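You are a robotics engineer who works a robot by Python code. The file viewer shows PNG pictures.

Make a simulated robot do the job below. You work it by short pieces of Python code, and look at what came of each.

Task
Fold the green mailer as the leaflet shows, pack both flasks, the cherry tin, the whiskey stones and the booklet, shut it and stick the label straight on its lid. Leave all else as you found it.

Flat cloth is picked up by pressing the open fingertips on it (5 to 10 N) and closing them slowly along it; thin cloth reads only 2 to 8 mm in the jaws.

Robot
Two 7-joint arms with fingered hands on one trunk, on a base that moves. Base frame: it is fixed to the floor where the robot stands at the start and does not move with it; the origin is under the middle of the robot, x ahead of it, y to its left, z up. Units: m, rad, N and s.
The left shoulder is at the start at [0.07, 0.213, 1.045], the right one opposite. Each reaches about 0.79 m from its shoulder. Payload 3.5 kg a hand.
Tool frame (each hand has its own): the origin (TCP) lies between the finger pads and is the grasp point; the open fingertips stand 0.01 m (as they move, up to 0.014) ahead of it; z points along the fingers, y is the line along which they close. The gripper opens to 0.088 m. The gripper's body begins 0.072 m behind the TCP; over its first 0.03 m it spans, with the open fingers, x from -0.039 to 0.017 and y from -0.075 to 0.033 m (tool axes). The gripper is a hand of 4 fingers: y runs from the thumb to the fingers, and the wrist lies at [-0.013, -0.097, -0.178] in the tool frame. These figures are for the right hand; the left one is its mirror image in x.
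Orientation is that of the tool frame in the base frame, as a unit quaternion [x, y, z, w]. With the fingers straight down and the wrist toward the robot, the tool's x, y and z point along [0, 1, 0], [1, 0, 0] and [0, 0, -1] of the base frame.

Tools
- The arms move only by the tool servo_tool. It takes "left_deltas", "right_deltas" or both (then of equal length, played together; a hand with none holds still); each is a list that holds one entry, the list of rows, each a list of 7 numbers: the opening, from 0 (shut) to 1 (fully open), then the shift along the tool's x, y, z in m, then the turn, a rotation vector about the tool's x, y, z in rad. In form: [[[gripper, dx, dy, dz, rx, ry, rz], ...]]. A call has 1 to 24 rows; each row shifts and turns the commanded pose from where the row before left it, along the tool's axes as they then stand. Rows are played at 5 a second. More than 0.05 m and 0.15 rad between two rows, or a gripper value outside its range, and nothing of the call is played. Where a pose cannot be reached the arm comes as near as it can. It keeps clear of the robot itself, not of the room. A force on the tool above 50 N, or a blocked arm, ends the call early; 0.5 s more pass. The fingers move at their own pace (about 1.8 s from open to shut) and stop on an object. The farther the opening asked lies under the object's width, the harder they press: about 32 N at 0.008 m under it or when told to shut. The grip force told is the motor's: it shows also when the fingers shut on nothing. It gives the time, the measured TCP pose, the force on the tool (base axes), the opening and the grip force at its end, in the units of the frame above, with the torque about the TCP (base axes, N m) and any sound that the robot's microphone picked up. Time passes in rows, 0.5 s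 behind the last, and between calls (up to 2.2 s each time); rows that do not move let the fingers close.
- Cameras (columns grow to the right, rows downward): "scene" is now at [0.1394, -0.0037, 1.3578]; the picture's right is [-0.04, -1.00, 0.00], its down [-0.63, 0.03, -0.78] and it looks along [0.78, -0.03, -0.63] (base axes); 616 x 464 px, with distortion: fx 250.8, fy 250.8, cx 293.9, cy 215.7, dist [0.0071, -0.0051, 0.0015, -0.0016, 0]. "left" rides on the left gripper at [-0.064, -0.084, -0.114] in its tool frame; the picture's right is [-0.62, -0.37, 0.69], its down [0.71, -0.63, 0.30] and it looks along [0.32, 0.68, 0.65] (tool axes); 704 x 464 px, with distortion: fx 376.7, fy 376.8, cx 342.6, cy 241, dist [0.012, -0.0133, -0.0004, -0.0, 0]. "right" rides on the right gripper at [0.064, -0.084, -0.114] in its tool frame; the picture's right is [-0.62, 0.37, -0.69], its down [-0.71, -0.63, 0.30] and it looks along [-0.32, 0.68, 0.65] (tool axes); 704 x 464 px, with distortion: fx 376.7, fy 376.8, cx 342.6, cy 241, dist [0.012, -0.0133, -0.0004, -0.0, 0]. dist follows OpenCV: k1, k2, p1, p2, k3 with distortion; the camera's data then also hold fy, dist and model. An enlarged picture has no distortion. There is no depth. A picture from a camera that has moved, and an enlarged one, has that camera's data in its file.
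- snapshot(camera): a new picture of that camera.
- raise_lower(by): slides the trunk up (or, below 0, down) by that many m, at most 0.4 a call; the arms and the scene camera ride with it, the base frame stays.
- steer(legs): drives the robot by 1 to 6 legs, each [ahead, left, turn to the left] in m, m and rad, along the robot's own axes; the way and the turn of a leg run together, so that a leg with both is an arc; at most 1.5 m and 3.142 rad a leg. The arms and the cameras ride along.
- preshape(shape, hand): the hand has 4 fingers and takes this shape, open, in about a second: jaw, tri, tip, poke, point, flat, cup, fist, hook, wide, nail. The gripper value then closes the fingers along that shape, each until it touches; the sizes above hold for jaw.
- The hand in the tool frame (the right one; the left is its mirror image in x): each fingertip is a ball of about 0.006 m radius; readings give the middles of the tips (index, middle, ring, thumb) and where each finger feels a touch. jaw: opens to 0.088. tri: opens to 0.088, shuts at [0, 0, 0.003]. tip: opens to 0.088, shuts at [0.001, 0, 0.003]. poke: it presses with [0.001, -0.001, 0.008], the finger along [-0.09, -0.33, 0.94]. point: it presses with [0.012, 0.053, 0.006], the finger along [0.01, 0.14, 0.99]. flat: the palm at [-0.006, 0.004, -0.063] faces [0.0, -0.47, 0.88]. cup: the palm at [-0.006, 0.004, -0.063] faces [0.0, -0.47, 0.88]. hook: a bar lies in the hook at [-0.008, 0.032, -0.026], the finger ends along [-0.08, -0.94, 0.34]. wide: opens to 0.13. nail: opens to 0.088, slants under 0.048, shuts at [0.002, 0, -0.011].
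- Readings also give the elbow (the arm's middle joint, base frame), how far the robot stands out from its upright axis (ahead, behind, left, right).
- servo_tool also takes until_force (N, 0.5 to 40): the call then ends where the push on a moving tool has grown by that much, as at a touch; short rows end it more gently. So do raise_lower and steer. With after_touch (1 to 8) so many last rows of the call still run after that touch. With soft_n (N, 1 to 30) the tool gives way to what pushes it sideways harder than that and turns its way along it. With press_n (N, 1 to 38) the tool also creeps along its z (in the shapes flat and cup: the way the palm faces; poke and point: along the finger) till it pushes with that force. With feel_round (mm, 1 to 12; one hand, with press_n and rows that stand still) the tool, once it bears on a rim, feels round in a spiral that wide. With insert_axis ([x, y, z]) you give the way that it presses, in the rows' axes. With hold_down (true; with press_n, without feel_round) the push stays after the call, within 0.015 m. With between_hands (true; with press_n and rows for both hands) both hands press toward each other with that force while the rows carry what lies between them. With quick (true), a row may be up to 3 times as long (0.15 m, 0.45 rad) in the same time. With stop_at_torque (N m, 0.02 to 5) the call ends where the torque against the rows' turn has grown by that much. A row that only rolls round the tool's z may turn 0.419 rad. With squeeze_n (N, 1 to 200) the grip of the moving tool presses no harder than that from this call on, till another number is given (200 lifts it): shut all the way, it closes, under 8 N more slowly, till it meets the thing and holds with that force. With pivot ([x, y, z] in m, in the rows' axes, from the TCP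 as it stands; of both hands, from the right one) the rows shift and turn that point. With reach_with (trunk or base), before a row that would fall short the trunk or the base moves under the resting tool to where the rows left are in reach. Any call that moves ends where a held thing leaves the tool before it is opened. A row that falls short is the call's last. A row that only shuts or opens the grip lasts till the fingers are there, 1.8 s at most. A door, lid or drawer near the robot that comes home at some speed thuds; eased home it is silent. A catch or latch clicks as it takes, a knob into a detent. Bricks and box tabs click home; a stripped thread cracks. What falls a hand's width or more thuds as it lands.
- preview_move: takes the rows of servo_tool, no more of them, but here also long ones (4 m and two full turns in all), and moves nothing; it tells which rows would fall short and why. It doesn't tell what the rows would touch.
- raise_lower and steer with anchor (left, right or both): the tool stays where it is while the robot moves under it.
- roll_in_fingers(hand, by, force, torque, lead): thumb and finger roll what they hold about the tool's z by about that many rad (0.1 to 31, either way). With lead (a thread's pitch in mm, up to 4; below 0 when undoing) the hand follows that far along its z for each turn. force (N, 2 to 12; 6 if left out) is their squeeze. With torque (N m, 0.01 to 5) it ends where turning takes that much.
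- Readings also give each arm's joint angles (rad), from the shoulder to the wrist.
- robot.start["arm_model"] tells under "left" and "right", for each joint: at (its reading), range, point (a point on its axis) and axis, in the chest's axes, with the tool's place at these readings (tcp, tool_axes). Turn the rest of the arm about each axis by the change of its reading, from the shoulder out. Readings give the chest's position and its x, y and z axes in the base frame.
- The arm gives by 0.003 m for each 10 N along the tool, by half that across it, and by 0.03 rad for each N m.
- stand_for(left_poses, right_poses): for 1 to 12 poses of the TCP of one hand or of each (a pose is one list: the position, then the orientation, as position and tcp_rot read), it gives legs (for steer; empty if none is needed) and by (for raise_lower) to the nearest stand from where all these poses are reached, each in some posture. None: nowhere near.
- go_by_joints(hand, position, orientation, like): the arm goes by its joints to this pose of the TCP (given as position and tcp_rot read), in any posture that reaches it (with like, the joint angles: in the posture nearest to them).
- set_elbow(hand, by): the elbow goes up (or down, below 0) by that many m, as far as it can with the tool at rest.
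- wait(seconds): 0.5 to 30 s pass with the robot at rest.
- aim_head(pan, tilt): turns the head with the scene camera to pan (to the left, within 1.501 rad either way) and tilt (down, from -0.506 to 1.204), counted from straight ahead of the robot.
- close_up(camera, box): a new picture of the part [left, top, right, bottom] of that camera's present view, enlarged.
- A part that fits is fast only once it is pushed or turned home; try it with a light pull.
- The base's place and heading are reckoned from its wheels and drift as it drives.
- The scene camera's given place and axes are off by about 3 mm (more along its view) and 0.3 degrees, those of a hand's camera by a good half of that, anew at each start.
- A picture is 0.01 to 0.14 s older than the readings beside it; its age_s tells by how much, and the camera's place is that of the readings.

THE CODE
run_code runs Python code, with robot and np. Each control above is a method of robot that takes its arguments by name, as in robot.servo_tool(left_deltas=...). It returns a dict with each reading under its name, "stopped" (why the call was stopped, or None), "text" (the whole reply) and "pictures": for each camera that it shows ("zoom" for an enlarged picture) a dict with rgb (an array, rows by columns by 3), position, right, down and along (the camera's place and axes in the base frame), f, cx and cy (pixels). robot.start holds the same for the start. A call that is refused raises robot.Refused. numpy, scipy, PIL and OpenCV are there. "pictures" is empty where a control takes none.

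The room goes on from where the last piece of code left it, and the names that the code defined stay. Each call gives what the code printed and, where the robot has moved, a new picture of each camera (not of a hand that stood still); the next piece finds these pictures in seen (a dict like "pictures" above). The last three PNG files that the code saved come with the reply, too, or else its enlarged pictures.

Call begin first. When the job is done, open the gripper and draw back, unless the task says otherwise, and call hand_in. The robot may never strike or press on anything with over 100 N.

Request:
begin()

```text
The code runs in /workdir/runs/start0.
t: 0.0
left_position: [0.4922, 0.2074, 1.0123]
left_tcp_rot: [0.707, 0.707, 0.0, -0.002]
left_contact_force: [-0.1, -0.3, 0.1]
left_moment: [-0.02, 0.03, -0.02]
left_grip_width: 0.0876
left_grip_force: 0.0
left_shape: jaw
left_fingertips: [[-0.0053, 0.0494, 0.0023], [0.0088, 0.0496, 0.0028], [0.0237, 0.0499, 0.0005], [0.0, -0.0506, 0.0011]]
left_joint angles: [2.96, 0.356, 0.335, 2.04, 0.508, -0.29, -0.178]
left_elbow: [0.1473, 0.3044, 1.316]
right_position: [0.5148, -0.2703, 0.882]
right_tcp_rot: [0.707, 0.707, -0.001, -0.001]
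right_contact_force: [0.1, 0.0, -0.2]
right_moment: [0.01, -0.03, -0.03]
right_grip_width: 0.0877
right_grip_force: 0.2
right_shape: jaw
right_fingertips: [[0.005, 0.049, 0.0022], [-0.0083, 0.0492, 0.0031], [-0.0232, 0.0503, 0.0008], [0.0001, -0.0502, 0.0012]]
right_joint angles: [2.669, 0.183, -0.131, 2.063, -0.038, 0.051, -0.223]
right_elbow: [0.2258, -0.2703, 1.2884]
trunk travel left (down, up): [-0.608, 0.232]
robot x, y, heading: [-0.003, 0.0028, -0.0]
stands out: [0.578, 0.265, 0.373, 0.328]
chest position: [0.0032, -0.0001, 1.044]
chest axes: [[1.0, 0.0, -0.0027], [0.0, 1.0, 0.0001], [0.0027, -0.0001, 1.0]]
head pan, tilt: [-0.042, 0.675]
at 0 s; pictures: scene, right, left
```

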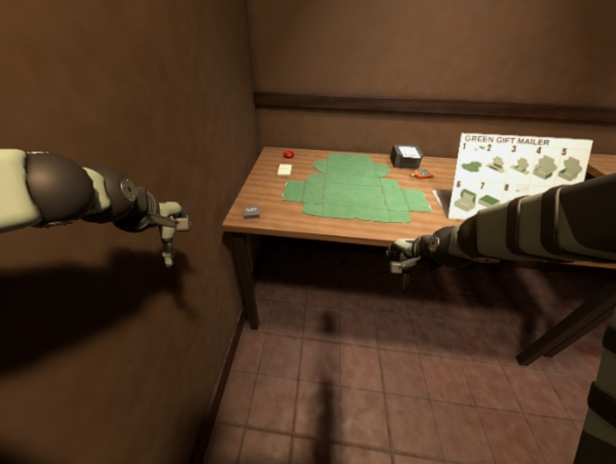

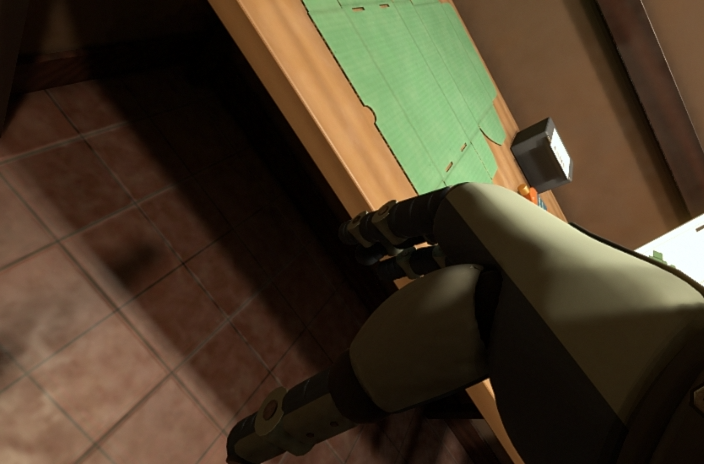

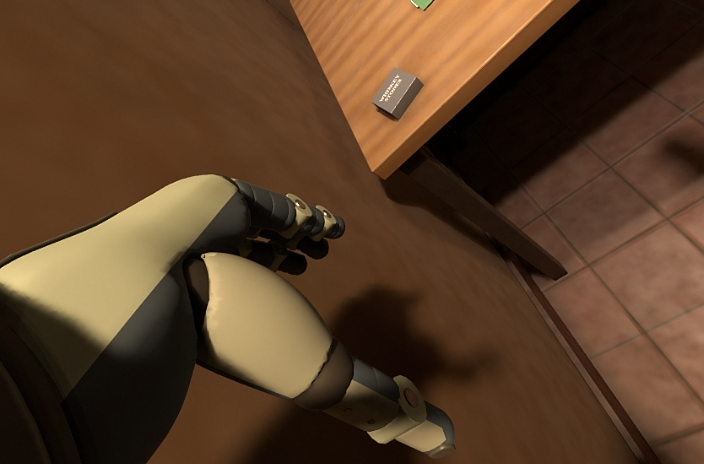

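```python
import os, time, json
print(os.getcwd())
print(robot.start.keys())
print(robot.start['arm_model'])
from PIL import Image
def save(p,name):
    Image.fromarray(p['rgb']).save(name)
r=robot.close_up(camera='scene', box=[440,125,600,225]); save(r['pictures']['zoom'],'a.png'); print(r['text'])
r=robot.close_up(camera='scene', box=[230,130,460,250]); save(r['pictures']['zoom'],'b.png')
print({k:v for k,v in r['pictures']['zoom'].items() if k!='rgb'}, r['pictures']['zoom']['rgb'].shape)
print({k:v for k,v in robot.start['pictures']['scene'].items() if k!='rgb'})
```

```text
/workdir/runs/start0
dict_keys(['stopped', 'text', 't', 'left_position', 'left_tcp_rot', 'left_contact_force', 'left_moment', 'left_grip_width', 'left_grip_force', 'left_shape', 'left_fingertips', 'left_joint angles', 'left_elbow', 'right_position', 'right_tcp_rot', 'right_contact_force', 'right_moment', 'right_grip_width', 'right_grip_force', 'right_shape', 'right_fingertips', 'right_joint angles', 'right_elbow', 'trunk travel left (down, up)', 'robot x, y, heading', 'stands out', 'chest position', 'chest axes', 'head pan, tilt', 'pictures', 'arm_model'])
{'left': {'at': [2.96095, 0.35552, 0.33563, 2.04081, 0.50702, -0.2892, -0.1782], 'range': [[-1.15192, 2.96706], [-0.40143, 2.56563], [-2.56563, 2.56563], [0.03491, 2.51327], [-1.46608, 1.46608], [-2.00713, 2.00713], [-3.00197, 3.00197]], 'point': [[0.0672, 0.1455, 0.0003], [0.0672, 0.213, 0.0003], [0.0819, 0.2438, 0.082], [0.1437, 0.3068, 0.271], [0.3313, 0.2158, 0.1907], [0.3894, 0.2195, 0.1479], [0.4227, 0.2195, 0.1041]], 'axis': [[0.0, -1.0, 0.0001], [-0.9842, 0.0, 0.177], [-0.166, -0.3482, -0.9226], [0.2659, 0.8851, -0.3819], [0.5781, 0.1706, 0.7979], [0.1422, -0.984, 0.1073], [-0.6052, -0.0006, 0.796]], 'slides': [False, False, False, False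, False, False, False], 'tcp': [0.4871, 0.207, -0.0295], 'tool_axes': [[-0.0012, 1.0, -0.0001], [1.0, 0.0012, 0.0043], [0.0043, -0.0001, -1.0]]}, 'right': {'at': [2.66843, 0.18378, -0.13073, 2.0635, -0.0384, 0.05009, -0.22358], 'range': [[-1.15192, 2.96706], [-0.40143, 2.56563], [-2.56563, 2.56563], [0.03491, 2.51327], [-1.46608, 1.46608], [-2.00713, 2.00713], [-3.00197, 3.00197]], 'point': [[0.0672, -0.1453, 0.0003], [0.0672, -0.2128, 0.0004], [0.1067, -0.229, 0.0779], [0.224, -0.2704, 0.2454], [0.371, -0.2827, 0.0775], [0.4119, -0.2819, 0.0179], [0.4452, -0.2819, -0.0259]], 'axis': [[0.0, -1.0, 0.0001], [0.8914, 0.0, -0.4533], [0.4456, -0.1827, 0.8764], [0.1983, 0.9748, 0.1023], [-0.8055, 0.2215, -0.5496], [-0.1767, -0.9751, -0.1341], [0.6052, -0.0002, -0.7961]], 'slides': [False, False, False, False, False, False, False], 'tcp': [0.5095, -0.2694, -0.1595], 'tool_axes': [[0.0002, 1.0, -0.0001], [1.0, -0.0002, 0.0043], [0.0043, -0.0001, -1.0]]}}
3.78 times; it has an f, cx and cy of its own
{'position': array([ 0.1394, -0.0037,  1.3578]), 'right': array([-4.220e-02, -9.991e-01,  1.000e-04]), 'down': array([-0.6265,  0.0264, -0.779 ]), 'along': array([ 0.7783, -0.0329, -0.627 ]), 'f': 670.9, 'cx': 170.5, 'cy': 300.1, 'age_s': 0.024} (462, 616, 3)
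{'position': array([ 0.1394, -0.0037,  1.3578]), 'right': array([-4.220e-02, -9.991e-01,  1.000e-04]), 'down': array([-0.6265,  0.0264, -0.779 ]), 'along': array([ 0.7783, -0.0329, -0.627 ]), 'f': 250.8, 'cx': 293.9, 'cy': 215.7, 'fy': 250.8, 'dist': array([ 0.0071, -0.0051,  0.0015, -0.0016,  0.    ]), 'model': 'radial', 'age_s': 0.024}
at 0 s; pictures: a.png, b.png
```

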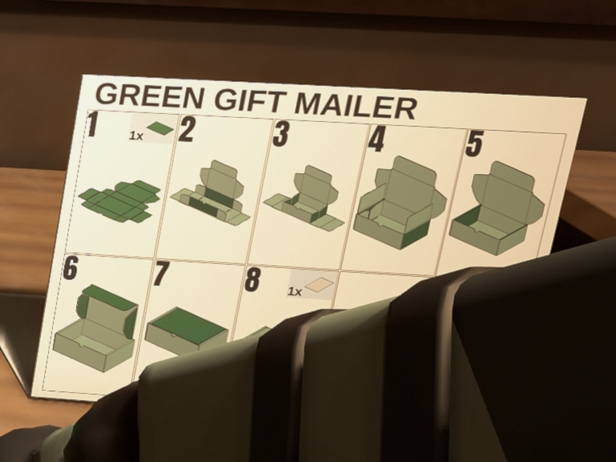

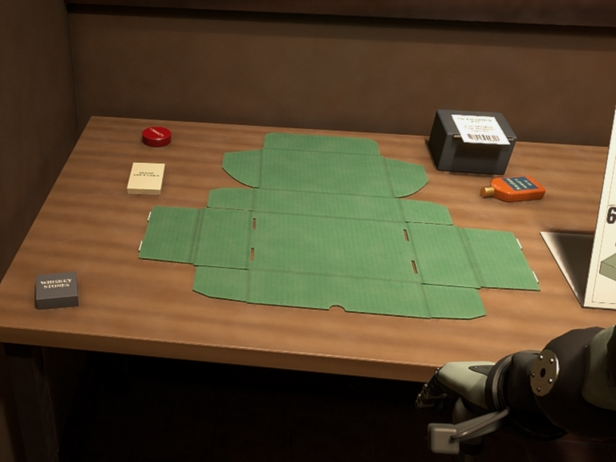

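```python
lib = r'''
import numpy as np, cv2
from PIL import Image, ImageDraw
from scipy.spatial.transform import Rotation as Rot
np.set_printoptions(precision=4, suppress=True, linewidth=160)
def save(p,name):
    Image.fromarray(p['rgb'] if isinstance(p,dict) else p).save(name)
def camK(p):
    return np.array([[p['f'],0,p['cx']],[0,p.get('fy',p['f']),p['cy']],[0,0,1.]]), np.array(p.get('dist',np.zeros(5)),float)
def camR(p):
    return np.array([p['right'],p['down'],p['along']],float).T
def ray(p,uv):
    K,d=camK(p)
    n=cv2.undistortPoints(np.array([[uv]],float),K,d)[0,0]
    v=camR(p)@np.array([n[0],n[1],1.]); return np.array(p['position'],float), v/np.linalg.norm(v)
def onz(p,uv,z):
    o,v=ray(p,uv); return o+v*(z-o[2])/v[2]
def onplane(p,uv,p0,n):
    o,v=ray(p,uv); n=np.array(n,float); return o+v*((np.array(p0)-o)@n)/(v@n)
def proj(p,X):
    K,d=camK(p); X=np.atleast_2d(np.array(X,float))
    c=(X-p['position'])@camR(p)
    uv,_=cv2.projectPoints(c,np.zeros(3),np.zeros(3),K,d); return uv[:,0,:].squeeze()
def tri(obs):
    A=np.zeros((3,3)); b=np.zeros(3); R=[]
    for p,uv in obs:
        o,v=ray(p,uv); M=np.eye(3)-np.outer(v,v); A+=M; b+=M@o; R.append((o,M))
    X=np.linalg.solve(A,b); return X,[round(float(np.linalg.norm(M@(X-o))),4) for o,M in R]
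'''
open('lib.py','w').write(lib); exec(lib)
S0=robot.start['pictures']
r=robot.aim_head(pan=-0.7,tilt=0.6); print(r['text']); save(r['pictures']['scene'],'a.png'); SA=r['pictures']['scene']
```

```text
t: 1.4
left_position: [0.4923, 0.2073, 1.0126]
left_tcp_rot: [0.707, 0.707, 0.0, -0.002]
left_contact_force: [1.1, 0.8, 0.0]
left_moment: [0.01, -0.01, 0.01]
left_grip_width: 0.0876
left_grip_force: 0.0
left_shape: jaw
left_fingertips: [[-0.0053, 0.0494, 0.0023], [0.0088, 0.0496, 0.0028], [0.0237, 0.0499, 0.0005], [0.0, -0.0506, 0.0011]]
left_joint angles: [2.96, 0.354, 0.335, 2.039, 0.508, -0.291, -0.178]
left_elbow: [0.1468, 0.3043, 1.3162]
right_position: [0.5148, -0.2703, 0.8823]
right_tcp_rot: [0.707, 0.707, -0.001, -0.001]
right_contact_force: [0.2, -0.4, 0.1]
right_moment: [0.02, -0.02, -0.02]
right_grip_width: 0.0877
right_grip_force: 0.0
right_shape: jaw
right_fingertips: [[0.005, 0.049, 0.0022], [-0.0083, 0.0492, 0.0031], [-0.0232, 0.0503, 0.0008], [0.0001, -0.0502, 0.0012]]
right_joint angles: [2.669, 0.183, -0.131, 2.063, -0.038, 0.047, -0.223]
right_elbow: [0.2283, -0.2709, 1.2889]
trunk travel left (down, up): [-0.608, 0.232]
robot x, y, heading: [-0.003, 0.0028, -0.0]
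stands out: [0.578, 0.265, 0.373, 0.328]
chest position: [0.0032, -0.0001, 1.044]
chest axes: [[1.0, 0.0, -0.0027], [0.0, 1.0, 0.0001], [0.0027, -0.0001, 1.0]]
head pan, tilt: [-0.698, 0.6]
Traceback (most recent call last):
  File "code2", line 33, in <module>
    r=robot.aim_head(pan=-0.7,tilt=0.6); print(r['text']); save(r['pictures']['scene'],'a.png'); SA=r['pictures']['scene']
                                                                ~~~~~~~~~~~~~^^^^^^^^^
KeyError: 'scene'
at 1 s; pictures: scene
```

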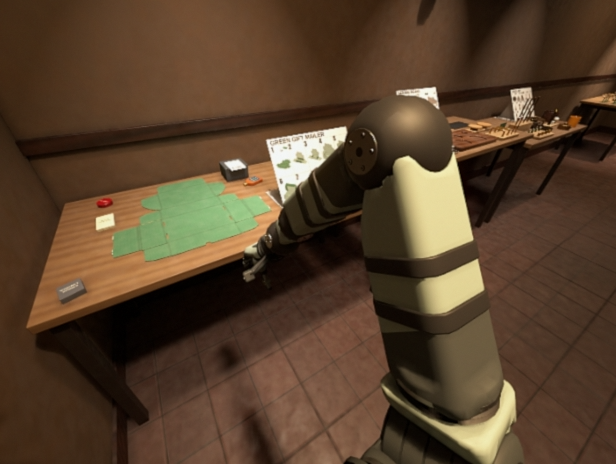

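```python
print(tri([(S0['scene'],(223,226)),(S0['left'],(373,171))]))
print(tri([(S0['scene'],(251,210)),(S0['left'],(395,90))]))
print(tri([(S0['scene'],(356.5,217)),(S0['right'],(374,113))]))
r=robot.set_elbow(hand='right',by=-0.3); print(r['text'])
```

```text
(array([0.8035, 0.2131, 0.7892]), [0.0028, 0.0028])
(array([0.8461, 0.1175, 0.818 ]), [0.0011, 0.0011])
(array([ 0.8418, -0.2632,  0.7783]), [0.0002, 0.0002])
t: 4.4
left_position: [0.4927, 0.2062, 1.0124]
left_tcp_rot: [0.707, 0.707, 0.0, -0.002]
left_contact_force: [0.3, 0.3, 0.3]
left_moment: [-0.01, 0.05, 0.02]
left_grip_width: 0.0876
left_grip_force: 0.1
left_shape: jaw
left_fingertips: [[-0.0053, 0.0494, 0.0023], [0.0088, 0.0496, 0.0028], [0.0237, 0.0499, 0.0005], [0.0, -0.0506, 0.0011]]
left_joint angles: [2.964, 0.356, 0.337, 2.037, 0.51, -0.297, -0.18]
left_elbow: [0.1458, 0.3068, 1.3131]
right_position: [0.5144, -0.2693, 0.8823]
right_tcp_rot: [0.708, 0.707, -0.001, -0.001]
right_contact_force: [0.2, -0.7, -0.5]
right_moment: [-0.01, 0.0, -0.02]
right_grip_width: 0.0877
right_grip_force: 0.0
right_shape: jaw
right_fingertips: [[0.005, 0.049, 0.0022], [-0.0083, 0.0492, 0.0031], [-0.0232, 0.0503, 0.0008], [0.0001, -0.0502, 0.0012]]
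right_joint angles: [1.642, 1.044, 1.82, 1.962, 1.438, 0.356, -0.71]
right_elbow: [0.242, -0.4556, 1.0637]
right hand out of reach, approached as far as the arm can: row 1
trunk travel left (down, up): [-0.608, 0.232]
robot x, y, heading: [-0.003, 0.0028, -0.0]
stands out: [0.578, 0.265, 0.373, 0.524]
chest position: [0.003, 0.0003, 1.0426]
chest axes: [[1.0, 0.0, -0.0027], [0.0, 1.0, 0.0006], [0.0027, -0.0006, 1.0]]
head pan, tilt: [-0.698, 0.6]
at 4 s; pictures: scene
```

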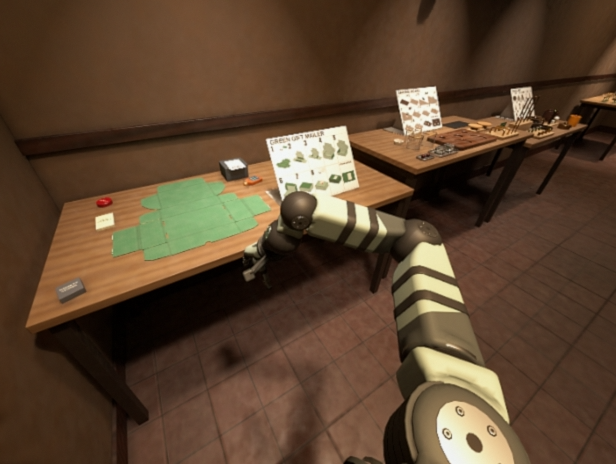

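```python
SB=seen['scene']
r=robot.close_up(camera='scene', box=[262,120,366,200]); save(r['pictures']['zoom'],'a.png')
for uv in [(27,329),(64,203),(414,187),(350,138),(274,200),(359,187)]: print(uv,onz(SB,uv,0.78))
for uv in [(223,226),(263,147),(451,217),(356,217),(283,198),(432,210),(330,152),(373,156),(289,154),(284,170),(423,173),(406,160)]: print(uv,onz(S0['scene'],uv,0.78))
```

```text
(27, 329) [0.8158 0.2168 0.78  ]
(64, 203) [1.4964 0.1062 0.78  ]
(414, 187) [ 0.5811 -1.22    0.78  ]
(350, 138) [ 1.2868 -1.5876  0.78  ]
(274, 200) [ 0.9233 -0.6155  0.78  ]
(359, 187) [ 0.7552 -1.011   0.78  ]
(223, 226) [0.8099 0.2156 0.78  ]
(263, 147) [1.4739 0.112  0.78  ]
(451, 217) [ 0.8257 -0.6078  0.78  ]
(356, 217) [ 0.8396 -0.2604  0.78  ]
(283, 198) [0.9721 0.005  0.78  ]
(432, 210) [ 0.8697 -0.5581  0.78  ]
(330, 152) [ 1.3943 -0.2511  0.78  ]
(373, 156) [ 1.3368 -0.4683  0.78  ]
(289, 154) [ 1.3785 -0.0302  0.78  ]
(284, 170) [ 1.2047 -0.0017  0.78  ]
(423, 173) [ 1.1496 -0.65    0.78  ]
(406, 160) [ 1.2845 -0.6229  0.78  ]
at 4 s; pictures: a.png
```

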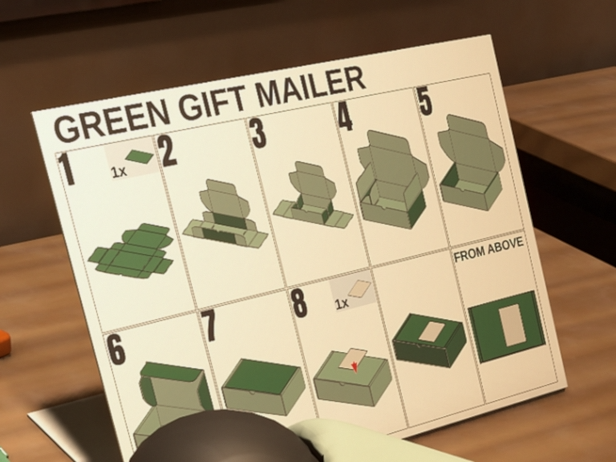

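```python
lib2 = r'''
LAST={}
def upd(r):
    for k,v in r.items():
        if k not in('pictures',): LAST[k]=v
    return r
def call(name,**kw): return upd(getattr(robot,name)(**kw))
def P(h): return np.array(LAST[h+'_position'],float)
def RR(h): return Rot.from_quat(LAST[h+'_tcp_rot']).as_matrix()
GRIP={'left':1.0,'right':1.0}
def extra(r):
    keys=tuple(k+':' for k in r.keys())
    return [l for l in r['text'].split('\n') if not l.startswith(keys)]
'''
open('lib2.py','w').write(lib2); exec(lib2)
r=call('raise_lower',by=0.22); print(r['text']); print(extra(r))
print({k:(type(v)) for k,v in r.items()})
print(r['left_tcp_rot'], r['left_position'])
```

```text
t: 7.7
left_position: [0.4932, 0.2068, 1.2323]
left_tcp_rot: [0.707, 0.707, 0.0, -0.002]
left_contact_force: [-0.4, 0.4, 0.6]
left_moment: [0.01, 0.02, 0.01]
left_grip_width: 0.0876
left_grip_force: 0.1
left_shape: jaw
left_fingertips: [[-0.0053, 0.0494, 0.0023], [0.0088, 0.0496, 0.0028], [0.0237, 0.0499, 0.0005], [0.0, -0.0506, 0.0011]]
left_joint angles: [2.962, 0.356, 0.335, 2.04, 0.508, -0.291, -0.178]
left_elbow: [0.1472, 0.3068, 1.5365]
right_position: [0.5153, -0.2705, 1.1026]
right_tcp_rot: [0.707, 0.707, -0.001, -0.001]
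right_contact_force: [-0.3, -0.1, 0.3]
right_moment: [0.02, -0.02, 0.02]
right_grip_width: 0.0877
right_grip_force: 0.0
right_shape: jaw
right_fingertips: [[0.005, 0.049, 0.0022], [-0.0083, 0.0492, 0.0031], [-0.0232, 0.0503, 0.0008], [0.0001, -0.0502, 0.0012]]
right_joint angles: [1.628, 1.042, 1.836, 1.962, 1.443, 0.36, -0.712]
right_elbow: [0.2406, -0.4535, 1.2802]
trunk travel left (down, up): [-0.828, 0.012]
robot x, y, heading: [-0.003, 0.0028, -0.0]
stands out: [0.579, 0.265, 0.373, 0.524]
chest position: [0.0034, -0.0011, 1.2634]
chest axes: [[1.0, 0.0, -0.003], [0.0, 1.0, 0.0006], [0.003, -0.0006, 1.0]]
head pan, tilt: [-0.698, 0.6]
[]
{'stopped': <class 'NoneType'>, 'text': <class 'str'>, 't': <class 'float'>, 'left_position': <class 'list'>, 'left_tcp_rot': <class 'list'>, 'left_contact_force': <class 'list'>, 'left_moment': <class 'list'>, 'left_grip_width': <class 'float'>, 'left_grip_force': <class 'float'>, 'left_shape': <class 'str'>, 'left_fingertips': <class 'list'>, 'left_joint angles': <class 'list'>, 'left_elbow': <class 'list'>, 'right_position': <class 'list'>, 'right_tcp_rot': <class 'list'>, 'right_contact_force': <class 'list'>, 'right_moment': <class 'list'>, 'right_grip_width': <class 'float'>, 'right_grip_force': <class 'float'>, 'right_shape': <class 'str'>, 'right_fingertips': <class 'list'>, 'right_joint angles': <class 'list'>, 'right_elbow': <class 'list'>, 'trunk travel left (down, up)': <class 'list'>, 'robot x, y, heading': <class 'list'>, 'stands out': <class 'list'>, 'chest position': <class 'list'>, 'chest axes': <class 'list'>, 'head pan, tilt': <class 'list'>, 'pictures': <class 'dict'>}
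[0.707, 0.707, 0.0, -0.002] [0.4932, 0.2068, 1.2323]
at 8 s; pictures: scene, right, left
```

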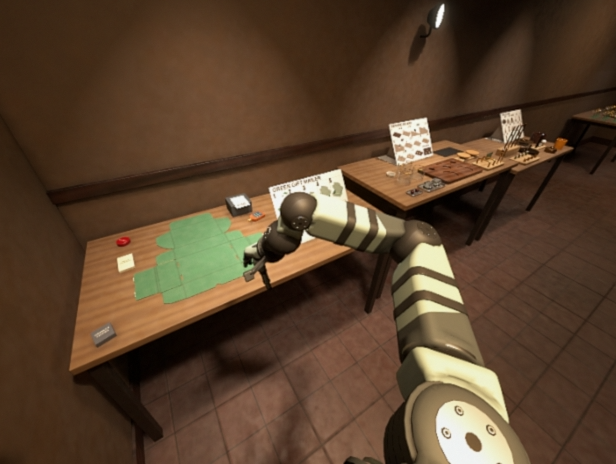

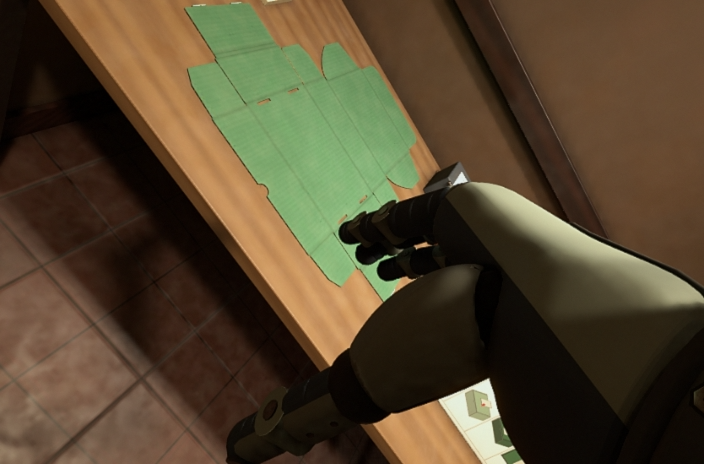

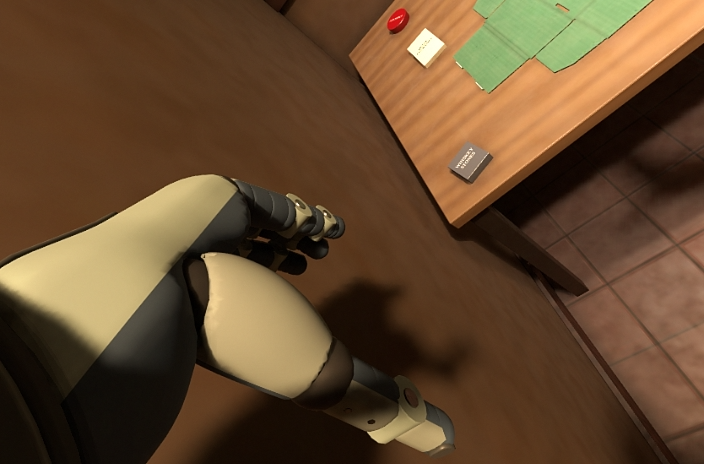

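```python
lib3 = r'''
def mkrows(p0,R0,wps,g0,step=0.04,rstep=0.12,n=None):
    """wps: list of (pos,R,grip). returns rows"""
    rows=[]; p=np.array(p0,float); R=R0.copy(); g=g0
    for i,(q,Q,gg) in enumerate(wps):
        q=p.copy() if q is None else np.array(q,float); Q=R.copy() if Q is None else Q; gg=g if gg is None else gg
        rv=Rot.from_matrix(R.T@Q).as_rotvec()
        k=max(1,int(np.ceil(np.linalg.norm(q-p)/step-1e-9)),int(np.ceil(np.linalg.norm(rv)/rstep-1e-9))) if n is None else n[i]
        d=(q-p)/k
        for j in range(k):
            rows.append([float(gg)]+list(map(float,R.T@d))+list(map(float,rv/k)))
            R=R@Rot.from_rotvec(rv/k).as_matrix()
        p=q;g=gg
    return rows
def brief(r,hs=('left','right')):
    for h in hs:
        print(h[0].upper(),'p',np.array(r[h+'_position']),'z',RR(h)[:,2].round(2),'y',RR(h)[:,1].round(2),'F',r[h+'_contact_force'],'w',r[h+'_grip_width'],'gf',r[h+'_grip_force'],'el',np.round(r[h+'_elbow'],2))
    e=extra(r)
    if r['stopped'] or e: print('  !!',r['stopped'],e)
def play(rl=None,rr=None,quiet=False,**kw):
    n=len(rl if rl is not None else rr); r=None
    for i in range(0,n,24):
        a={}
        if rl is not None: a['left_deltas']=[rl[i:i+24]]; GRIP['left']=rl[i:i+24][-1][0]
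        if rr is not None: a['right_deltas']=[rr[i:i+24]]; GRIP['right']=rr[i:i+24][-1][0]
        r=call('servo_tool',**a,**kw)
        if r['stopped']: break
    if not quiet: brief(r,[h for h,x in (('left',rl),('right',rr)) if x is not None])
    return r
def path(h,wps,step=0.04,rstep=0.12,**kw):
    rows=mkrows(P(h),RR(h),wps,GRIP[h],step,rstep)
    return play(**{('rl' if h=='left' else 'rr'):rows},**kw)
def go(h,p=None,R=None,g=None,**kw): return path(h,[(p,R,g)],**kw)
def path2(wl,wr,step=0.04,rstep=0.12,**kw):
    n=[]
    for h,w in (('left',wl),('right',wr)):
        m=[len(mkrows(P(h),RR(h),w[:i+1],GRIP[h],step,rstep)) for i in range(len(w))]
        n.append(np.diff([0]+m))
    n=np.maximum(*n)
    return play(mkrows(P('left'),RR('left'),wl,GRIP['left'],n=n),mkrows(P('right'),RR('right'),wr,GRIP['right'],n=n),**kw)
def prev(h,wps):
    rows=mkrows(P(h),RR(h),wps,GRIP[h],n=[1]*len(wps))
    r=robot.preview_move(**{h+'_deltas':[rows]}); return r['text']
def Rz(a): return Rot.from_rotvec([0,0,a]).as_matrix()
def Rx(a): return Rot.from_rotvec([a,0,0]).as_matrix()
def Ry(a): return Rot.from_rotvec([0,a,0]).as_matrix()
RDOWN=np.array([[0,1,0],[1,0,0],[0,0,-1.]]).T
def snap(c): return robot.snapshot(camera=c)['pictures'][c]
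def zoom(c,box,name=None):
    p=robot.close_up(camera=c,box=[int(round(b)) for b in box])['pictures']['zoom']
    if name: save(p,name)
    return p
'''
open('lib3.py','w').write(lib3); exec(lib3)
r=path2([([0.40,0.20,1.15],None,None)],[([0.40,-0.24,1.15],None,None)])
r=call('steer',legs=[[0,0,-0.157],[0.36,-0.126,0]]); print(r['text'])
r=call('aim_head',pan=0,tilt=0.9)
```

```text
L p [0.4778 0.2056 1.2155] z [-0.  0. -1.] y [ 1.  0. -0.] F [-0.6, 0.1, -0.6] w 0.0876 gf 0.0 el [0.14 0.32 1.52]
R p [ 0.4932 -0.265   1.1095] z [-0.  0. -1.] y [ 1.  0. -0.] F [0.6, 0.5, -0.1] w 0.0876 gf 0.1 el [ 0.23 -0.46  1.29]
  !! stopped in row 3 (left hand): the arm was blocked (forearm on something outside); the commanded pose is now the measured one ['the left forearm leant on something, up to 22 N']
t: 12.5
left_position: [0.8448, -0.0497, 1.2166]
left_tcp_rot: [0.761, 0.649, 0.001, -0.002]
left_contact_force: [0.7, 0.3, -0.8]
left_moment: [0.0, 0.0, -0.02]
left_grip_width: 0.0876
left_grip_force: 0.0
left_shape: jaw
left_fingertips: [[-0.0053, 0.0494, 0.0023], [0.0088, 0.0496, 0.0028], [0.0237, 0.0499, 0.0005], [0.0, -0.0506, 0.0011]]
left_joint angles: [2.974, 0.414, 0.379, 2.129, 0.572, -0.23, -0.169]
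left_elbow: [0.5339, 0.1161, 1.5286]
right_position: [0.7887, -0.517, 1.1105]
right_tcp_rot: [0.76, 0.649, 0.0, 0.0]
right_contact_force: [-0.5, -0.3, 0.7]
right_moment: [0.0, 0.0, -0.05]
right_grip_width: 0.0876
right_grip_force: 0.0
right_shape: jaw
right_fingertips: [[0.005, 0.049, 0.0022], [-0.0083, 0.0492, 0.0031], [-0.0232, 0.0503, 0.0008], [0.0001, -0.0502, 0.0012]]
right_joint angles: [1.754, 1.073, 1.738, 2.075, 1.459, 0.309, -0.604]
right_elbow: [0.5035, -0.6682, 1.2956]
the left forearm leant on something, up to 7 N
trunk travel left (down, up): [-0.824, 0.016]
robot x, y, heading: [0.346, -0.1803, -0.157]
stands out: [0.557, 0.265, 0.389, 0.527]
chest position: [0.3477, -0.1802, 1.261]
chest axes: [[0.9877, -0.1564, -0.003], [0.1564, 0.9877, 0.0007], [0.0028, -0.0012, 1.0]]
head pan, tilt: [-0.698, 0.6]
stops so far: 1
at 14 s; pictures: scene, right, left
```

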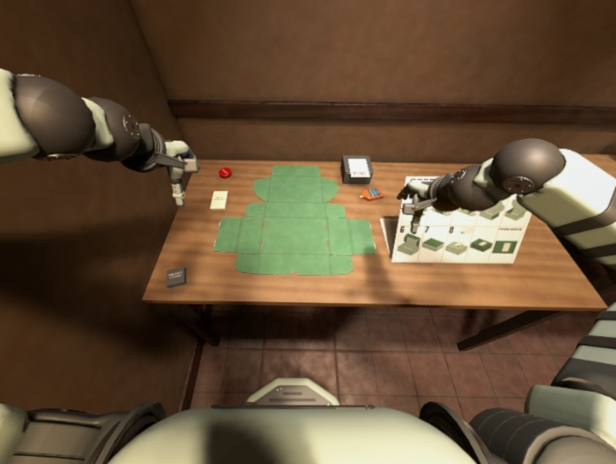

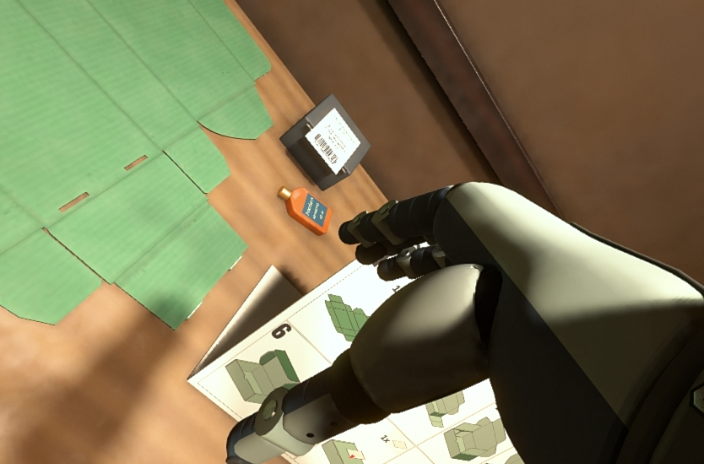

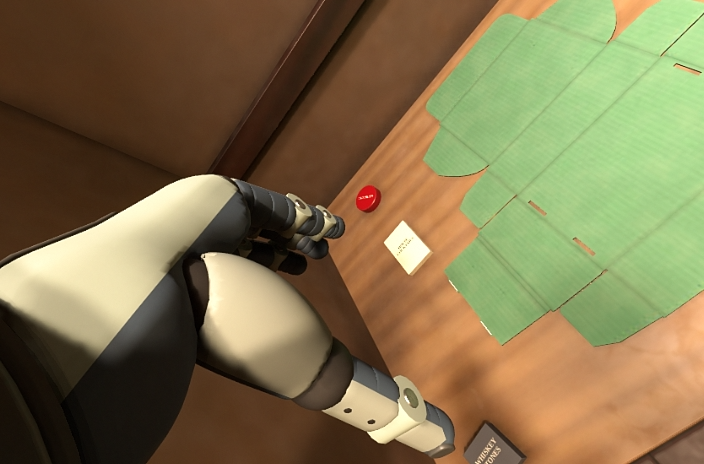

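```python
lib4 = r'''
T_O=np.array([0.346,-0.1803,0.]); T_R=Rz(-0.157)
def toT(p): return T_R.T@(np.array(p,float)-T_O)
def toB(p): return T_R@np.array(p,float)+T_O
def P(h): return toT(LAST[h+'_position'])
def RR(h): return T_R.T@Rot.from_quat(LAST[h+'_tcp_rot']).as_matrix()
def FF(h): return T_R.T@np.array(LAST[h+'_contact_force'])
def EL(h): return toT(LAST[h+'_elbow'])
def picT(p):
    if p.get('T'): return p
    q=dict(p); q['position']=toT(p['position'])
    for k in('right','down','along'): q[k]=T_R.T@np.array(p[k])
    q['T']=True; return q
def snap(c,name=None):
    p=picT(robot.snapshot(camera=c)['pictures'][c])
    if name: save(p,name)
    return p
def zoom(c,box,name=None):
    p=picT(robot.close_up(camera=c,box=[int(round(b)) for b in box])['pictures']['zoom'])
    if name: save(p,name)
    return p
class Stop(Exception): pass
def brief(r,hs=('left','right')):
    for h in hs:
        print(h[0].upper(),'p',P(h),'z',RR(h)[:,2].round(2),'y',RR(h)[:,1].round(2),'F',FF(h).round(1),'w',r[h+'_grip_width'],'gf',r[h+'_grip_force'],'el',EL(h).round(2))
    e=[x for x in extra(r) if not x.startswith('stops so far')]
    if r['stopped'] or e: print('  !!',r['stopped'],e)
def play(rl=None,rr=None,quiet=False,ok=False,**kw):
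    n=len(rl if rl is not None else rr); r=None
    for i in range(0,n,24):
        a={}
        if rl is not None: a['left_deltas']=[rl[i:i+24]]; GRIP['left']=rl[i:i+24][-1][0]
        if rr is not None: a['right_deltas']=[rr[i:i+24]]; GRIP['right']=rr[i:i+24][-1][0]
        r=call('servo_tool',**a,**kw)
        bad=r['stopped'] or 'out of reach' in r['text'] or 'leant' in r['text']
        if bad: break
    if not quiet or bad: brief(r,[h for h,x in (('left',rl),('right',rr)) if x is not None])
    if bad and not ok and not(kw.get('until_force') and 'out of reach' not in r['text'] and 'leant' not in r['text']): raise Stop(r['stopped'])
    return r
def base():
    x,y,a=LAST['robot x, y, heading']; p=toT([x,y,0]); return np.array([p[0],p[1],a+0.157])
def poseB(p,R): return list(map(float,toB(p))), list(map(float,Rot.from_matrix(T_R@R).as_quat()))
def gj(h,p,R,like=None):
    a,b=poseB(p,R); kw={} if like is None else {'like':list(map(float,like))}
    r=call('go_by_joints',hand=h,position=a,orientation=b,**kw); brief(r,[h]); print(LAST[h+'_joint angles'])
    if r['stopped']: raise Stop(r['stopped'])
    return r
'''
open('lib4.py','w').write(lib4); exec(lib4)
S1={k:picT(v) for k,v in seen.items()}
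print(P('left'),P('right'),base())
r=go('right',[0.40,-0.08,1.12])
r=call('aim_head',pan=-0.45,tilt=0.85)
```

```text
[0.4719 0.2072 1.2168] [ 0.4897 -0.2633  1.1109] [0.0001 0.     0.    ]
R p [ 0.4007 -0.0779  1.1212] z [ 0.  0. -1.] y [ 1. -0.  0.] F [-0.2 -1.4  0.1] w 0.0876 gf 0.0 el [ 0.28 -0.29  1.45]
at 18 s; pictures: scene, right
```

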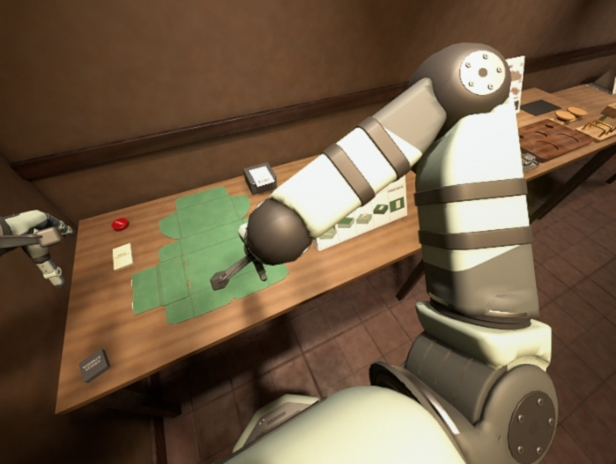

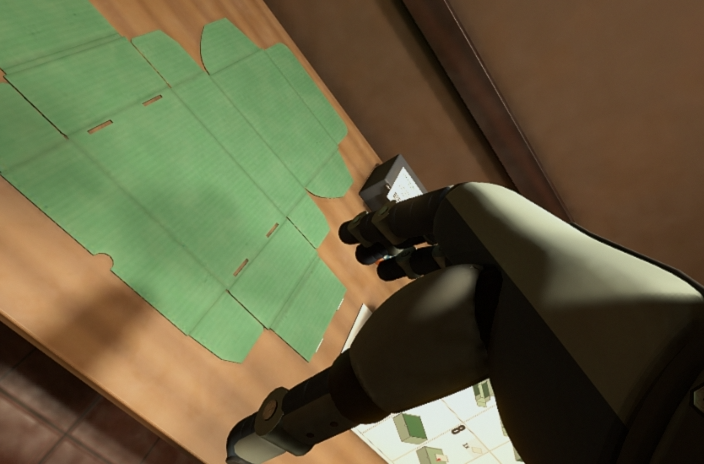

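```python
print(prev('right',[([0.27,-0.25,1.0],None,None),([0.25,-0.42,0.95],None,None)]))
r=path('right',[([0.30,-0.25,1.0],None,None),([0.22,-0.42,0.93],None,None)])
```

```text
right hand would fall short: row 1, 2 (row 1: joint 4, 5 at its end (1 is at the shoulder); short by 0.213 m and 0.0 rad; another posture of the arm reaches the last pose; with reach_with the robot looks for a place from which the rows are in reach)
right fingertips at the last pose, as now bent (base frame): [[0.575, -0.638, 0.947], [0.574, -0.652, 0.946], [0.572, -0.665, 0.949], [0.476, -0.627, 0.948]]
R p [ 0.3852 -0.1068  1.1014] z [ 0.  0. -1.] y [ 1. -0.  0.] F [-0.2  0.1 -0.1] w 0.0876 gf 0.1 el [ 0.29 -0.32  1.43]
Traceback (most recent call last):
  File "code8", line 3, in <module>
    r=path('right',[([0.30,-0.25,1.0],None,None),([0.22,-0.42,0.93],None,None)])
Stop: None
at 19 s; pictures: scene, right
```

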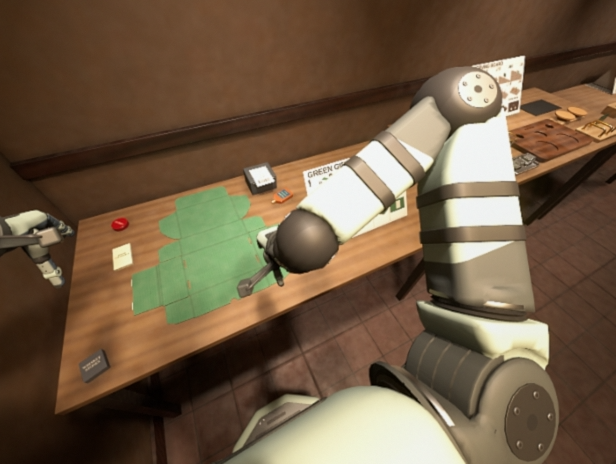

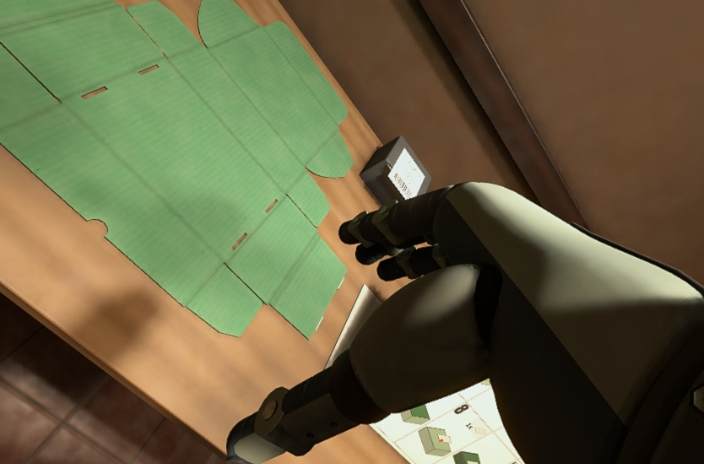

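```python
lib5 = r'''
from scipy.optimize import least_squares
AM=robot.start['arm_model']
def _rot(a,t):
    K=np.array([[0,-a[2],a[1]],[a[2],0,-a[0]],[-a[1],a[0],0]]); return np.eye(3)+np.sin(t)*K+(1-np.cos(t))*K@K
_M={h:dict(at=np.array(AM[h]['at']),ax=np.array([np.array(a)/np.linalg.norm(a) for a in AM[h]['axis']]),pt=np.array(AM[h]['point']),tcp=np.array(AM[h]['tcp']),R=Rot.from_matrix(np.array(AM[h]['tool_axes']).T).as_matrix(),lo=np.array(AM[h]['range'])[:,0],hi=np.array(AM[h]['range'])[:,1]) for h in('left','right')}
def chest(): return toT(LAST['chest position']), T_R.T@np.array(LAST['chest axes']).T
def fk(h,q,ch=None,jac=False):
    m=_M[h]; t,R=chest() if ch is None else ch; t=np.array(t,float); pts=[]; axs=[]
    for i in range(7):
        pts.append(R@m['pt'][i]+t); axs.append(R@m['ax'][i])
        Ri=_rot(m['ax'][i],q[i]-m['at'][i]); t=t+R@(m['pt'][i]-Ri@m['pt'][i]); R=R@Ri
    p=R@m['tcp']+t; pts=np.array(pts)
    if jac:
        axs=np.array(axs); return p,R@m['R'],pts,np.vstack([np.cross(axs,p-pts).T,axs.T])
    return p,R@m['R'],pts
def JQ(h): return np.array(LAST[h+'_joint angles'])
def ik1(h,p,R,q0,ch=None,mg=0.05,it=60):
    m=_M[h]; lo=m['lo']+mg; hi=m['hi']-mg; q=np.clip(q0,lo,hi); ch=chest() if ch is None else ch
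    for k in range(it):
        a,B,pts,J=fk(h,q,ch,True)
        e=np.r_[p-a,0.3*Rot.from_matrix(R@B.T).as_rotvec()]; J=J*np.array([1,1,1,.3,.3,.3])[:,None]
        if np.linalg.norm(e)<3e-4: break
        act=np.ones(7,bool)
        for _ in range(3):
            Ja=J*act; dq=Ja.T@np.linalg.solve(Ja@Ja.T+2e-4*np.eye(6),e)
            b=((q<=lo+1e-9)&(dq<0))|((q>=hi-1e-9)&(dq>0))
            if not b.any(): break
            act&=~b
        s=np.abs(dq).max(); q=np.clip(q+dq*min(1,0.4/max(s,1e-9)),lo,hi)
    return q,np.linalg.norm(e)
def margin(h,q): m=_M[h]; return np.minimum(q-m['lo'],m['hi']-q).min()
def iks(h,p,R,ch=None,n=25,seed=0,mg=0.05):
    m=_M[h]; rg=np.random.default_rng(seed); out=[]; p=np.array(p,float)
    for i in range(n):
        q0=JQ(h) if i==0 else rg.uniform(m['lo'],m['hi'])
        q,e=ik1(h,p,R,q0,ch,mg)
        if e<1e-3 and all(np.abs(q-o[0]).max()>0.25 for o in out): out.append((q,margin(h,q),fk(h,q,ch)[2][3]))
    return sorted(out,key=lambda o:-o[1])
def showik(h,p,R,ch=None,n=25,k=6):
    o=iks(h,p,R,ch,n)
    for q,mg,el in o[:k]: print('  q',q.round(2),'mg %.2f'%mg,'el',el.round(2))
    if not o: print('  none')
    return o
'''
open('lib5.py','w').write(lib5); exec(lib5)
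for h in('left','right'):
    a,B,pts=fk(h,JQ(h)); print(a-P(h),Rot.from_matrix(B@RR(h).T).as_rotvec(),pts[3],EL(h),JQ(h)); print((pts-a)@B)
t=time.time(); showik('right',[0.25,-0.42,0.95],RDOWN); print(time.time()-t)
showik('right',[0.25,-0.55,0.95],RDOWN)
for uv in [(143,301),(607,309),(186,161),(581,155),(392,262),(516,264),(295,273),(213,250),(377,252),(272,167),(318,167)]: print(uv,onz(S1['scene'],uv,0.78))
```

```text
[-0.0033 -0.0007 -0.    ] [-0.0007 -0.0047  0.0014] [0.1412 0.3242 1.5257] [0.1413 0.3236 1.5288] [ 2.974  0.414  0.379  2.129  0.572 -0.23  -0.169]
[[-0.0608 -0.402  -0.0442]
 [ 0.0067 -0.402  -0.044 ]
 [ 0.0425 -0.3883 -0.1238]
 [ 0.1162 -0.3291 -0.3098]
 [ 0.0099 -0.1523 -0.2242]
 [ 0.0126 -0.0969 -0.1778]
 [ 0.0126 -0.0638 -0.1339]]
[-0.0025 -0.0005 -0.0005] [-0.0019 -0.0022 -0.0009] [ 0.2901 -0.317   1.4262] [ 0.2885 -0.3172  1.4262] [2.244 0.461 1.292 2.52  1.395 0.204 0.468]
[[-0.0362 -0.3134 -0.1599]
 [-0.1037 -0.3132 -0.16  ]
 [-0.143  -0.251  -0.2091]
 [-0.2099 -0.0913 -0.3255]
 [-0.0059 -0.129  -0.2422]
 [-0.0125 -0.0968 -0.1778]
 [-0.0125 -0.0637 -0.1339]]
  q [ 1.97  2.41  1.13  2.37  1.    0.28 -1.74] mg 0.14 el [-0.11 -0.43  1.17]
  q [ 2.49  0.83 -1.16  2.37 -1.    0.28 -1.51] mg 0.14 el [ 0.19 -0.45  1.39]
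  q [-0.57  2.28  1.96  2.37 -0.92  0.28 -1.52] mg 0.14 el [ 0.17 -0.45  1.4 ]
  q [-0.08  2.18  1.81  2.38 -0.54  0.25 -1.56] mg 0.13 el [ 0.09 -0.47  1.41]
  q [ 1.39  2.24  1.22  2.38  0.47  0.25 -1.68] mg 0.13 el [-0.09 -0.46  1.28]
  q [ 2.1   0.71 -1.13  2.36 -1.37  0.32 -1.48] mg 0.10 el [ 0.25 -0.42  1.35]
0.3271334171295166
  q [-0.01  2.13  1.73  1.9  -0.52 -0.15 -1.39] mg 0.44 el [ 0.07 -0.48  1.39]
  q [ 1.03  2.13  1.4   1.92  0.24 -0.18 -1.71] mg 0.44 el [-0.05 -0.48  1.32]
  q [ 1.32  2.16  1.32  1.91  0.47 -0.16 -1.8 ] mg 0.40 el [-0.07 -0.47  1.29]
  q [ 1.63  2.21  1.26  1.89  0.72 -0.1  -1.9 ] mg 0.36 el [-0.08 -0.46  1.24]
  q [ 2.28  0.89 -1.23  1.83 -1.18  0.06 -1.13] mg 0.28 el [ 0.2  -0.46  1.36]
  q [-0.91  2.26  1.91  1.82 -1.22  0.08 -1.12] mg 0.24 el [ 0.21 -0.46  1.36]
(143, 301) [0.4046 0.4687 0.78  ]
(607, 309) [ 0.3786 -0.9593  0.78  ]
(186, 161) [1.0724 0.5145 0.78  ]
(581, 155) [ 1.1227 -1.4087  0.78  ]
(392, 262) [ 0.5378 -0.3357  0.78  ]
(516, 264) [ 0.531  -0.7592  0.78  ]
(295, 273) [ 0.4969 -0.0018  0.78  ]
(213, 250) [0.5855 0.2891 0.78  ]
(377, 252) [ 0.577  -0.2921  0.78  ]
(272, 167) [1.0295 0.1039 0.78  ]
(318, 167) [ 1.0296 -0.1103  0.78  ]
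at 19 s; pictures: none, as the robot has not moved
```

```python
w=[([0.46,-0.15,1.13],None,None),([0.46,-0.45,1.13],None,None),([0.42,-0.62,1.13],None,None)]
t=prev('right',w); print(t)
if 'short' not in t: path('right',w)
```

```text
every row is in reach
right fingertips at the last pose, as now bent (base frame): [[0.713, -0.86, 1.129], [0.712, -0.874, 1.128], [0.709, -0.888, 1.131], [0.614, -0.85, 1.13]]
R p [ 0.4199 -0.6208  1.132 ] z [ 0.  0. -1.] y [1. 0. 0.] F [-0.5 -0.6  0. ] w 0.0876 gf 0.0 el [ 0.1  -0.5   1.29]
at 22 s; pictures: scene, right
```

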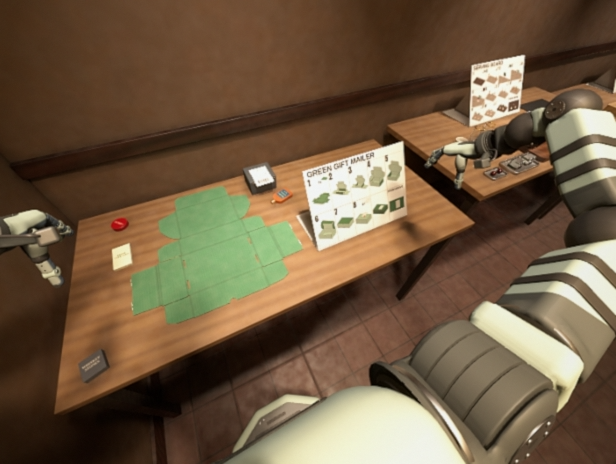

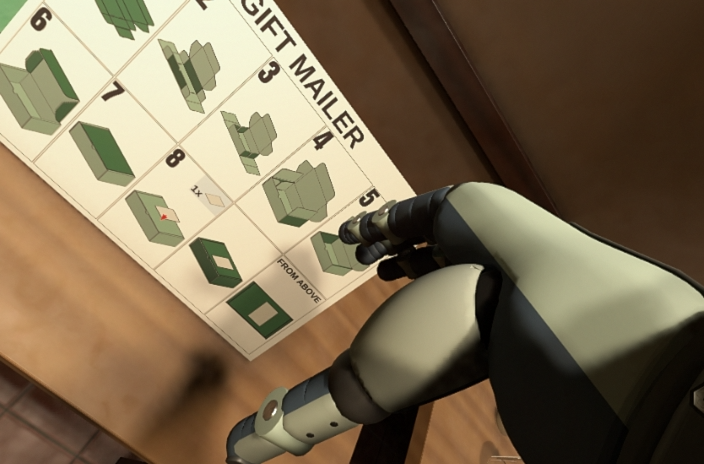

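```python
S2={k:picT(v) for k,v in seen.items()}
BR,e=tri([(S2['scene'],(408,215)),(S2['right'],(251,360))]); print(BR,e)
N5,e=tri([(S2['scene'],(386,158)),(S2['right'],(369,199))]); print(N5,e)
N6,e=tri([(S2['scene'],(317,219)),(S2['right'],(41,19))]); print(N6,e)
nrm=np.cross(N6-BR,N5-BR); nrm/=np.linalg.norm(nrm); print(nrm)
lib6=r'''
def rectify(p,c,ex,ey,w,h,res):
    """image centred at c; ex = picture right, ey = picture down"""
    W=int(w/res);H=int(h/res)
    u,v=np.meshgrid((np.arange(W)-W/2)*res,(np.arange(H)-H/2)*res)
    X=np.array(c)+u[...,None]*np.array(ex)+v[...,None]*np.array(ey)
    cc=(X-p['position'])@camR(p); x=cc[...,0]/cc[...,2]; y=cc[...,1]/cc[...,2]
    K,d=camK(p); r2=x*x+y*y; k=1+d[0]*r2+d[1]*r2*r2
    xd=x*k+2*d[2]*x*y+d[3]*(r2+2*x*x); yd=y*k+d[2]*(r2+2*y*y)+2*d[3]*x*y
    mx=(K[0,0]*xd+K[0,2]).astype(np.float32); my=(K[1,1]*yd+K[1,2]).astype(np.float32)
    mx[(cc[...,2]<=0)|(r2>3.5)]=-10
    return cv2.remap(p['rgb'],mx,my,cv2.INTER_CUBIC)
def zoomat(cam,X,half,name=None,p=None):
    p=snap(cam) if p is None else p
    u,v=proj(p,X); H,W=p['rgb'].shape[:2]; a=half*W/H; b=half
    u=min(max(u,a),W-a); v=min(max(v,b),H-b)
    return zoom(cam,[u-a,v-b,u+a,v+b],name)
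'''
open('lib6.py','w').write(lib6); exec(lib6)
ex=np.cross([0,0,1],nrm); ex/=np.linalg.norm(ex); ex*=-np.sign(ex[1]); ey=np.cross(nrm,ex); ey*=-np.sign(ey[2])
def panel(uv,half=62):
    c=onplane(S2['right'],uv,BR,nrm); z=zoomat('right',c,half,p=S2['right'])
    return rectify(z,c,ex,ey,0.09,0.09,0.09/500)[:499,:499]
ims=[panel(uv) for uv in [(187,72),(248,142),(298,195),(45,85),(103,152),(155,215),(216,262),(259,309)]]
save(np.hstack(ims[:3]),'a.png'); save(np.hstack(ims[3:6]),'b.png'); save(np.hstack(ims[6:]),'c.png')
```

```text
[ 0.5379 -0.7614  0.7729] [0.002, 0.002]
[ 0.671  -0.6788  0.9988] [0.0018, 0.0018]
[ 0.5962 -0.3515  0.8926] [0.0002, 0.0002]
[ 0.8565  0.0287 -0.5153]
at 22 s; pictures: a.png, b.png, c.png
```

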